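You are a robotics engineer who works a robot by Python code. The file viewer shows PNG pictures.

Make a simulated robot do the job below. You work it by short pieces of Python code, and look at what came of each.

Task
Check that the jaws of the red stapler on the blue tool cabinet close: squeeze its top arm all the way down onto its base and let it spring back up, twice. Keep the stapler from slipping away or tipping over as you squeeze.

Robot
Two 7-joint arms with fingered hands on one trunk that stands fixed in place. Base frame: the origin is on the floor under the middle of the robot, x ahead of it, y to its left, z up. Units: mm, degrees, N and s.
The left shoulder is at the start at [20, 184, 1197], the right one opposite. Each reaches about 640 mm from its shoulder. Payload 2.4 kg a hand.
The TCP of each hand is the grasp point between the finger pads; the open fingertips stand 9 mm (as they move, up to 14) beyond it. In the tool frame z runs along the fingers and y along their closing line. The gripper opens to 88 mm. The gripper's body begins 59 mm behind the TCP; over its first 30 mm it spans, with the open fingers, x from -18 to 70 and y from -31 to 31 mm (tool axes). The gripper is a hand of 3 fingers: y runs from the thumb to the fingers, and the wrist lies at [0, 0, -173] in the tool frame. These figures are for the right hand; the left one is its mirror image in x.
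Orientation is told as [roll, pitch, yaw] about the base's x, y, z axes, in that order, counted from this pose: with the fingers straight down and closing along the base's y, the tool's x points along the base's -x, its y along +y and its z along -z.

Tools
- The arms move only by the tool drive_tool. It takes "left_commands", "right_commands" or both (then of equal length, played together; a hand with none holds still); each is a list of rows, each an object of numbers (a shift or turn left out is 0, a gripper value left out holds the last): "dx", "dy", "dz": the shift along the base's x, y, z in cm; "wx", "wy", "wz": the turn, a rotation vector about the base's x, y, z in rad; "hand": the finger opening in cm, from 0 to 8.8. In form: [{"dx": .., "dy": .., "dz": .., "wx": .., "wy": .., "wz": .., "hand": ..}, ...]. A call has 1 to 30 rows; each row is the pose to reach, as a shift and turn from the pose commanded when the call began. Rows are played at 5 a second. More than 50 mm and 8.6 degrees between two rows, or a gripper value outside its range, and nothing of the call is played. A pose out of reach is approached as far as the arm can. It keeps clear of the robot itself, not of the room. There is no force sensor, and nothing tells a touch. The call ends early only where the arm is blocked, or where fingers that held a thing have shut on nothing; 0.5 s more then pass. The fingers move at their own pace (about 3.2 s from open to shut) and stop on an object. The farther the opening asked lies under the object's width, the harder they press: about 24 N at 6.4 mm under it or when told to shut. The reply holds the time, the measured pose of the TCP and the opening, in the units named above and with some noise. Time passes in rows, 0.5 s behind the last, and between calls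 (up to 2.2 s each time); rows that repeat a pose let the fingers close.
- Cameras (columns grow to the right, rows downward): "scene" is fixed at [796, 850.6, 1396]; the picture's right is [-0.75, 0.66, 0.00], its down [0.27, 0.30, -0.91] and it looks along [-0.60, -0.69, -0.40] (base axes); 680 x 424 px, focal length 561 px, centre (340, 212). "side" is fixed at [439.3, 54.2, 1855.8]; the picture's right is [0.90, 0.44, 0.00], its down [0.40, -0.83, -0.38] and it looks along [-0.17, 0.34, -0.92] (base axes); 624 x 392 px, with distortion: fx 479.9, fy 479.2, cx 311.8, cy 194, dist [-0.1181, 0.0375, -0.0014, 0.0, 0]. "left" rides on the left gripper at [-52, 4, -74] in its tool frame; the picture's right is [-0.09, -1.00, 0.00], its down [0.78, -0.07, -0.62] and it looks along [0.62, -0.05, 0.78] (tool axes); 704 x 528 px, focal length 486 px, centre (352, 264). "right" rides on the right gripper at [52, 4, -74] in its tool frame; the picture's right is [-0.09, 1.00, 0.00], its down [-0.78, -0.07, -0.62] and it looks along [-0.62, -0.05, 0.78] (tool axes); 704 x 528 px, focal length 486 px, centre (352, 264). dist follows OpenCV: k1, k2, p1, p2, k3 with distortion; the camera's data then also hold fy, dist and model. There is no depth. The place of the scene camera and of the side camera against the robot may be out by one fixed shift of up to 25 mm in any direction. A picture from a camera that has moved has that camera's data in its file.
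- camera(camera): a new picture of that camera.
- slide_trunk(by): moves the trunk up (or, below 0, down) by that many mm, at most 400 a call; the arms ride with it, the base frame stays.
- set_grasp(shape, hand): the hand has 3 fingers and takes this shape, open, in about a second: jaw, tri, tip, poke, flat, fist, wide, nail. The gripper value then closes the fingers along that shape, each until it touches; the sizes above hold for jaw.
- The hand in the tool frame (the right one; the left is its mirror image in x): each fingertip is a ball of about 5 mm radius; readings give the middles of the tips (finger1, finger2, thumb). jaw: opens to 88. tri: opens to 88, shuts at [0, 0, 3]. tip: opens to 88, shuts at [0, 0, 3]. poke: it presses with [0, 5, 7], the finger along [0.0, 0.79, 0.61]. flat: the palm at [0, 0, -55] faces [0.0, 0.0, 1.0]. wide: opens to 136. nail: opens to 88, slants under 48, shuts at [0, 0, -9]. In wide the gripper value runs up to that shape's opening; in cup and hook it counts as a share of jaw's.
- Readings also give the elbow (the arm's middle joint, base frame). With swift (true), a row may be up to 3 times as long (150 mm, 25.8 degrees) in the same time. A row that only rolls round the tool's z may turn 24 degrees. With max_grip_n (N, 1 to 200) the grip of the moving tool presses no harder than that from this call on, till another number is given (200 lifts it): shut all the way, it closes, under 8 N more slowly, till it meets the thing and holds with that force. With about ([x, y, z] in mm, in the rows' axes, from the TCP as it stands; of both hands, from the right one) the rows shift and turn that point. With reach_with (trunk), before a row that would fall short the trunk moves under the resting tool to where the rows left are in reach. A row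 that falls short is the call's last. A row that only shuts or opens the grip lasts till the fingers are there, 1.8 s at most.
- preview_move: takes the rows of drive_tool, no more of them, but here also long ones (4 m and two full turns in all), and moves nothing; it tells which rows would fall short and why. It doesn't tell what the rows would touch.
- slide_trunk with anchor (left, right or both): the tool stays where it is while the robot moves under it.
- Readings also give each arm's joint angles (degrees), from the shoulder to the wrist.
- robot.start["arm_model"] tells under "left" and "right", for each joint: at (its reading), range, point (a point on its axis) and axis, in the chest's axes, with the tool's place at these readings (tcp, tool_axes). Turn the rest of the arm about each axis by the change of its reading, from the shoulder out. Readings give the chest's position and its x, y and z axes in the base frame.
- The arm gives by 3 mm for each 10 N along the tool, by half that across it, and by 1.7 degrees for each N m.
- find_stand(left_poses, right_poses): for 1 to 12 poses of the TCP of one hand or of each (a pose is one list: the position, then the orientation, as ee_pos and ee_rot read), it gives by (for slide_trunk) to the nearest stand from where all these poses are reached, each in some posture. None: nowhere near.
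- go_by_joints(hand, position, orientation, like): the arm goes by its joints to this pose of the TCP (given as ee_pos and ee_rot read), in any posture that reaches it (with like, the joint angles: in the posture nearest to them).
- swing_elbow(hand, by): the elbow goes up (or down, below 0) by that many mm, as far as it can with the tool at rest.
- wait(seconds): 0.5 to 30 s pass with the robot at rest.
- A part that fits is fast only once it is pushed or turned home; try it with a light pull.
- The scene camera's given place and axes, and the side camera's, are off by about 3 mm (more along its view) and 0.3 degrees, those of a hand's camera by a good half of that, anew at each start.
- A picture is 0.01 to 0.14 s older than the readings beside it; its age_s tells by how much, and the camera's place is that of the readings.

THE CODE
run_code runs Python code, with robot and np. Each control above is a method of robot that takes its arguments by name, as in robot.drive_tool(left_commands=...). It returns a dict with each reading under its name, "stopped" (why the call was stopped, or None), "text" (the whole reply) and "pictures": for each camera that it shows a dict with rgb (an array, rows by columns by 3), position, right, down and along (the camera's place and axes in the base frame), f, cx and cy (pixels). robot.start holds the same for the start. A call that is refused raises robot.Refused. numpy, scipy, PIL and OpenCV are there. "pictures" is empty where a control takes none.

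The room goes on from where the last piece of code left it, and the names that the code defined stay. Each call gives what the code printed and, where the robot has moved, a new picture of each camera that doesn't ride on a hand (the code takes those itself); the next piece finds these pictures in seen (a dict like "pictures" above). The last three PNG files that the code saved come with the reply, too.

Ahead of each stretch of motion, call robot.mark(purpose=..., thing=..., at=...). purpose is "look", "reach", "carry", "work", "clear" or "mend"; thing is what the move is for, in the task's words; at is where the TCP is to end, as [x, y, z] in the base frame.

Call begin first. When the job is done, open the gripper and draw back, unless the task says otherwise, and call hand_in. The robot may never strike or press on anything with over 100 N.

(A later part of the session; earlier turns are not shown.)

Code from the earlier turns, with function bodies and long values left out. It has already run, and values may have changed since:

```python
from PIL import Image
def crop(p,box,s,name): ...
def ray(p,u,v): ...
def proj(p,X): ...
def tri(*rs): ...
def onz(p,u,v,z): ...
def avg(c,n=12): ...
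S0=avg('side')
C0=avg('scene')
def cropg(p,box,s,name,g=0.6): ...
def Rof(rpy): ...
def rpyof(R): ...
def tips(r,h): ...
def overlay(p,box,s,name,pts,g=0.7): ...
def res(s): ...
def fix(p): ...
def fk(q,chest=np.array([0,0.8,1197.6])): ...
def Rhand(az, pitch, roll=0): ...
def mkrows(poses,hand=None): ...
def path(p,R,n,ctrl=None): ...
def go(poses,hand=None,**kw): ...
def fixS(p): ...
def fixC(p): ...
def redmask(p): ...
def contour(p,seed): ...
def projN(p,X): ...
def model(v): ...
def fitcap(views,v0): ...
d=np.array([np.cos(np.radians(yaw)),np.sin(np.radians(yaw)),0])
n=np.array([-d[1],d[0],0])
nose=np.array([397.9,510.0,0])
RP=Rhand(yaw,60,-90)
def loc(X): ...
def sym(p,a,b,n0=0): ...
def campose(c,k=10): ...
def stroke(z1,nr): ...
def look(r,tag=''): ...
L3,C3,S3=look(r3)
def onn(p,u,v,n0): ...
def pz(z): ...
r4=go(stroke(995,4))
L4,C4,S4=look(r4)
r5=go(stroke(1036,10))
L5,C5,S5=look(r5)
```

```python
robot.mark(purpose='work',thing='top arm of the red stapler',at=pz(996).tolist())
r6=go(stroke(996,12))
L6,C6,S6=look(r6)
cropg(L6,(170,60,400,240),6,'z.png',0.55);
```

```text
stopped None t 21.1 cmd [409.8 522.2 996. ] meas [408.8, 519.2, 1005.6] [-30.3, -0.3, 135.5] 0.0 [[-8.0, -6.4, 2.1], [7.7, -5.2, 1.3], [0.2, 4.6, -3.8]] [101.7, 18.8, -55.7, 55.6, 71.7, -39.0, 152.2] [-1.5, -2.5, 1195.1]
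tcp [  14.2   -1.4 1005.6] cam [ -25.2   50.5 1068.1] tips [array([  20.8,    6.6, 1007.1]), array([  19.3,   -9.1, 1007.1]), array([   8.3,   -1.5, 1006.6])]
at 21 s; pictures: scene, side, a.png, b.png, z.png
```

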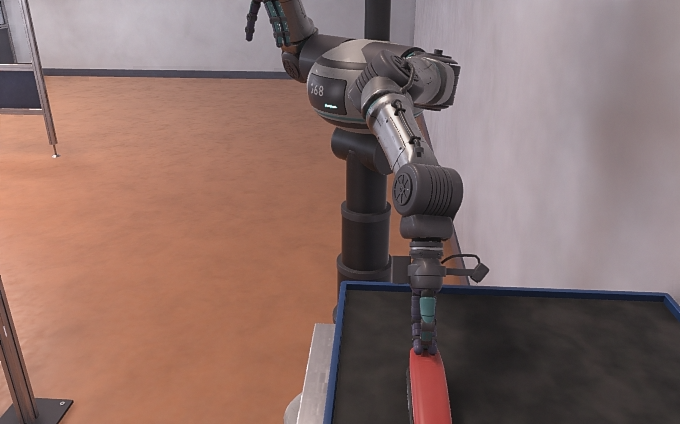

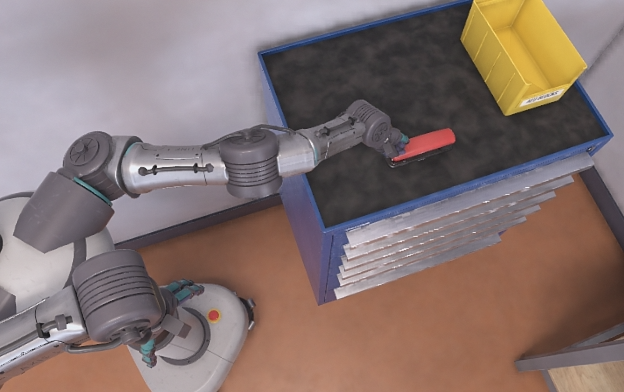

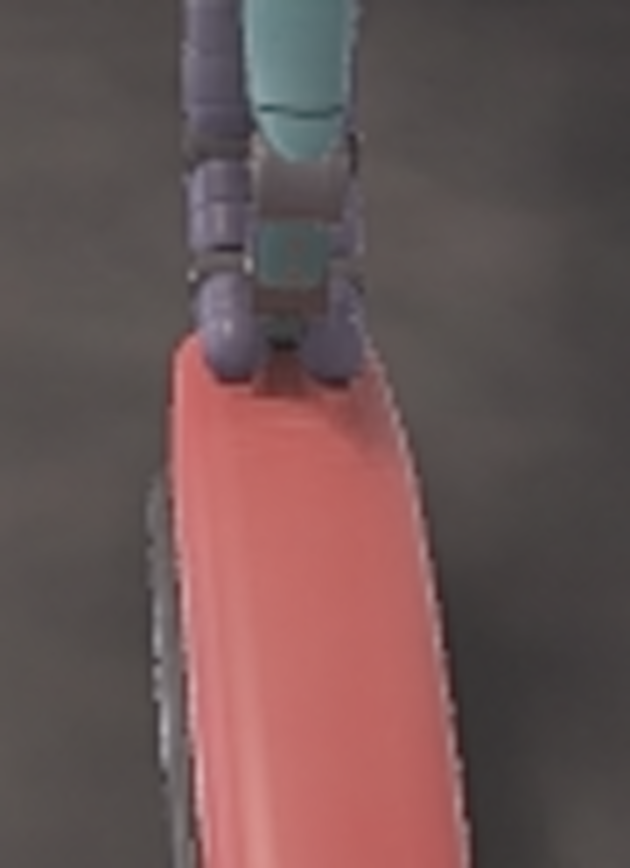

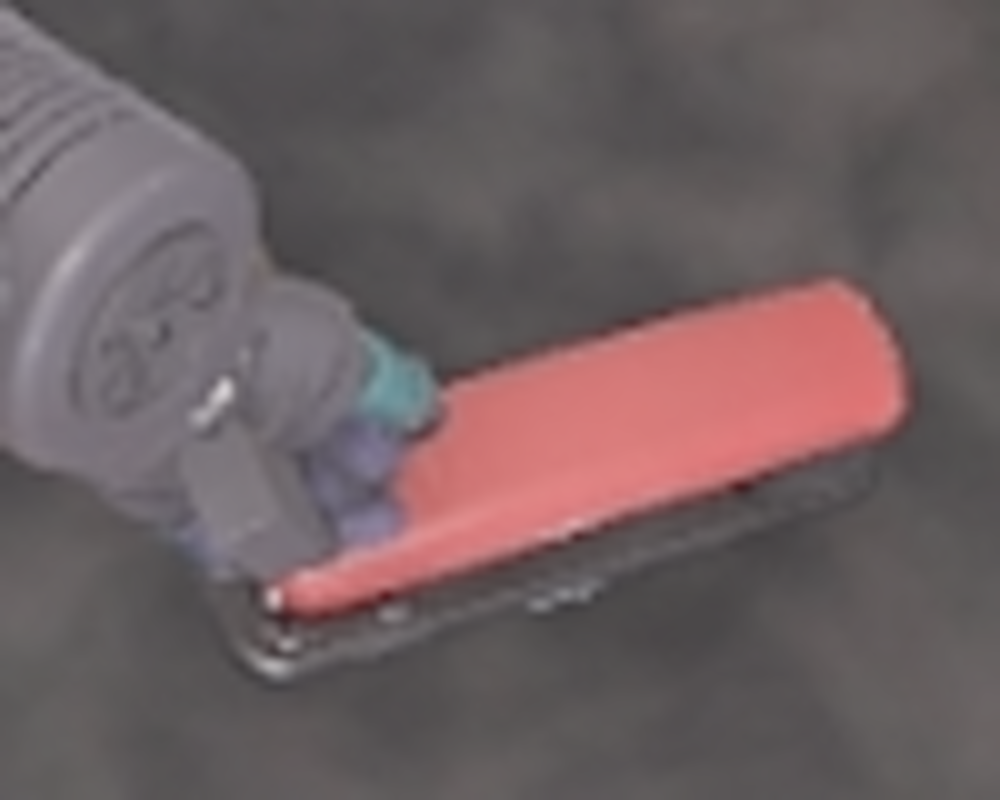

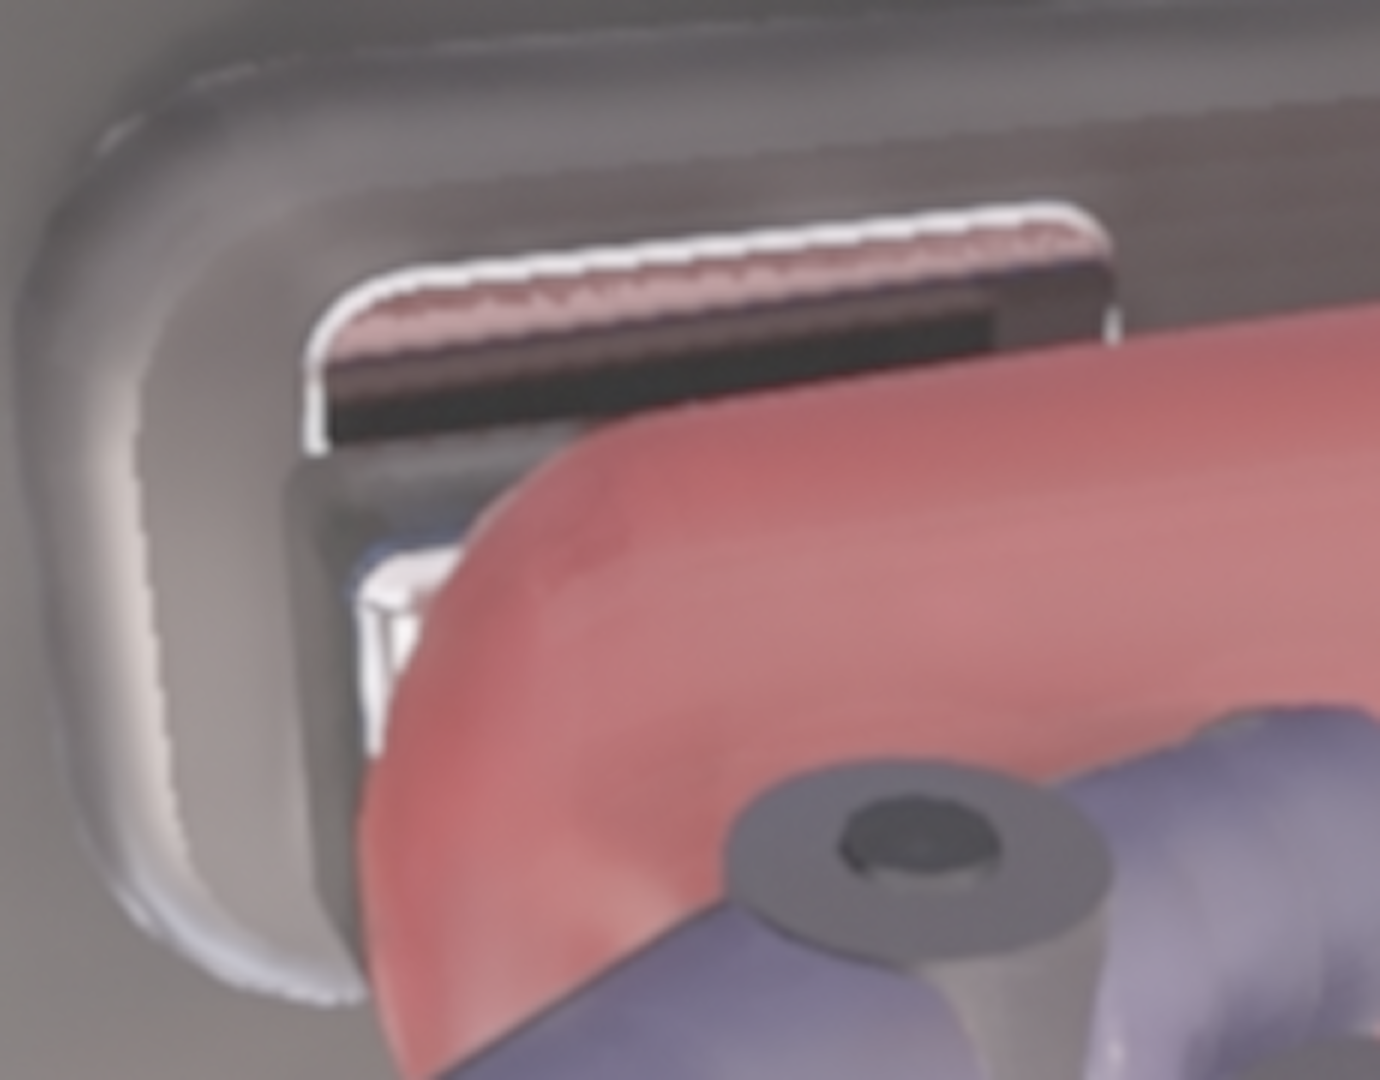

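```python
end=nose+d*(-70)+[0,0,1180]
N=26; t=np.arange(1,N+1)/N; s=t*t*(3-2*t); zs=996+(1180-996)*s
ps=[]
for z in zs:
    k=np.clip((z-1040)/140,0,1)**1.6
    ps.append((pz(z)-d*89*k,RP))
hand=[8.8 if z>1055 else 0 for z in zs]
pv=robot.preview_move(left_commands=mkrows(ps,hand))['text']; print(pv)
if 'every row is in reach' in pv:
    robot.mark(purpose='clear',thing='red stapler',at=end.tolist())
    r7=go(ps,hand)
    S7,C7=avg('side',6),avg('scene',6)
    a=np.hstack([cropg(S0,(375,115,470,180),7,'b.png'),cropg(S7,(375,115,470,180),7,'b.png')]); Image.fromarray(a).save('b.png')
    for nm,c in (('start',C0),('now',C7)):
        l,s_=redmask(c); m=l==l[390,430]; print(nm,[int(np.argmax(m[:,u])) for u in (413,418,425,432,438)],np.argwhere(m).mean(0))
```

```text
every row is in reach
left fingertips at the last pose, as now bent (base frame): [[347.0, 470.0, 1181.0], [358.0, 458.0, 1181.0], [345.0, 456.0, 1181.0]]
stopped None t 26.6 cmd [ 348.9  460.  1180. ] meas [347.9, 461.7, 1179.1] [-29.9, -0.2, 135.5] 87.1 [[-8.2, 48.6, 3.6], [7.8, 49.2, 3.4], [-0.4, -49.2, 1.9]] [133.0, -3.3, -69.7, 87.7, 61.5, -52.9, 146.9] [0.7, 0.8, 1195.9]
start [335, 333, 332, 333, 337] [380.  428.9]
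now [335, 333, 332, 333, 337] [380.1 428.9]
at 27 s; pictures: scene, side, b.png
```

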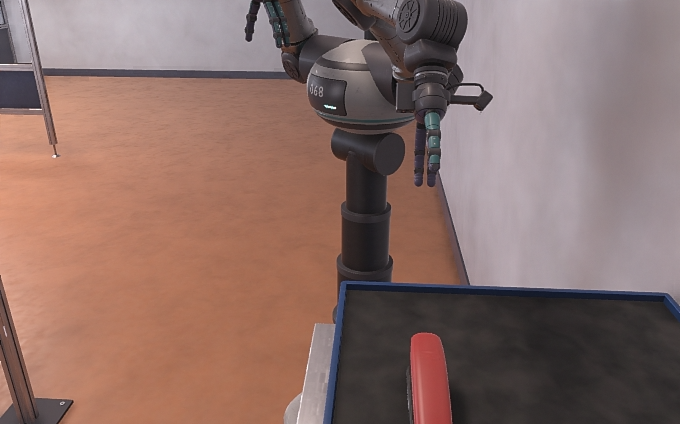

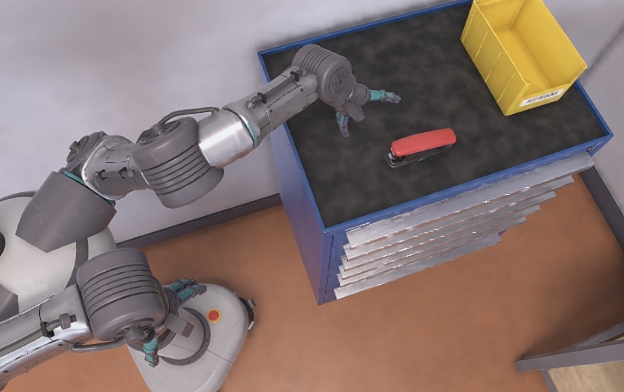

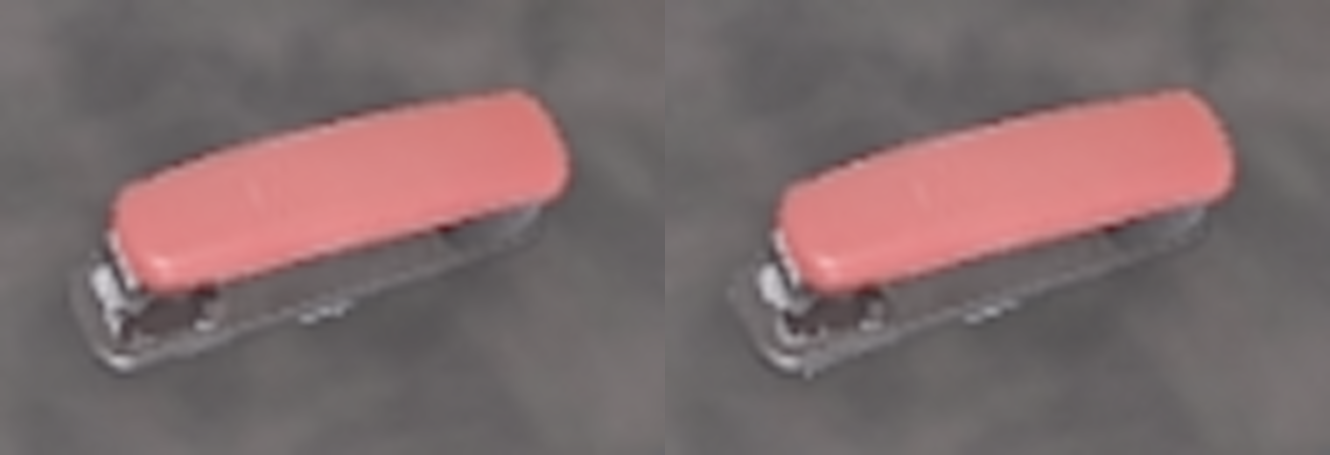

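Request:
hand_in()

```text
Handed in.
```

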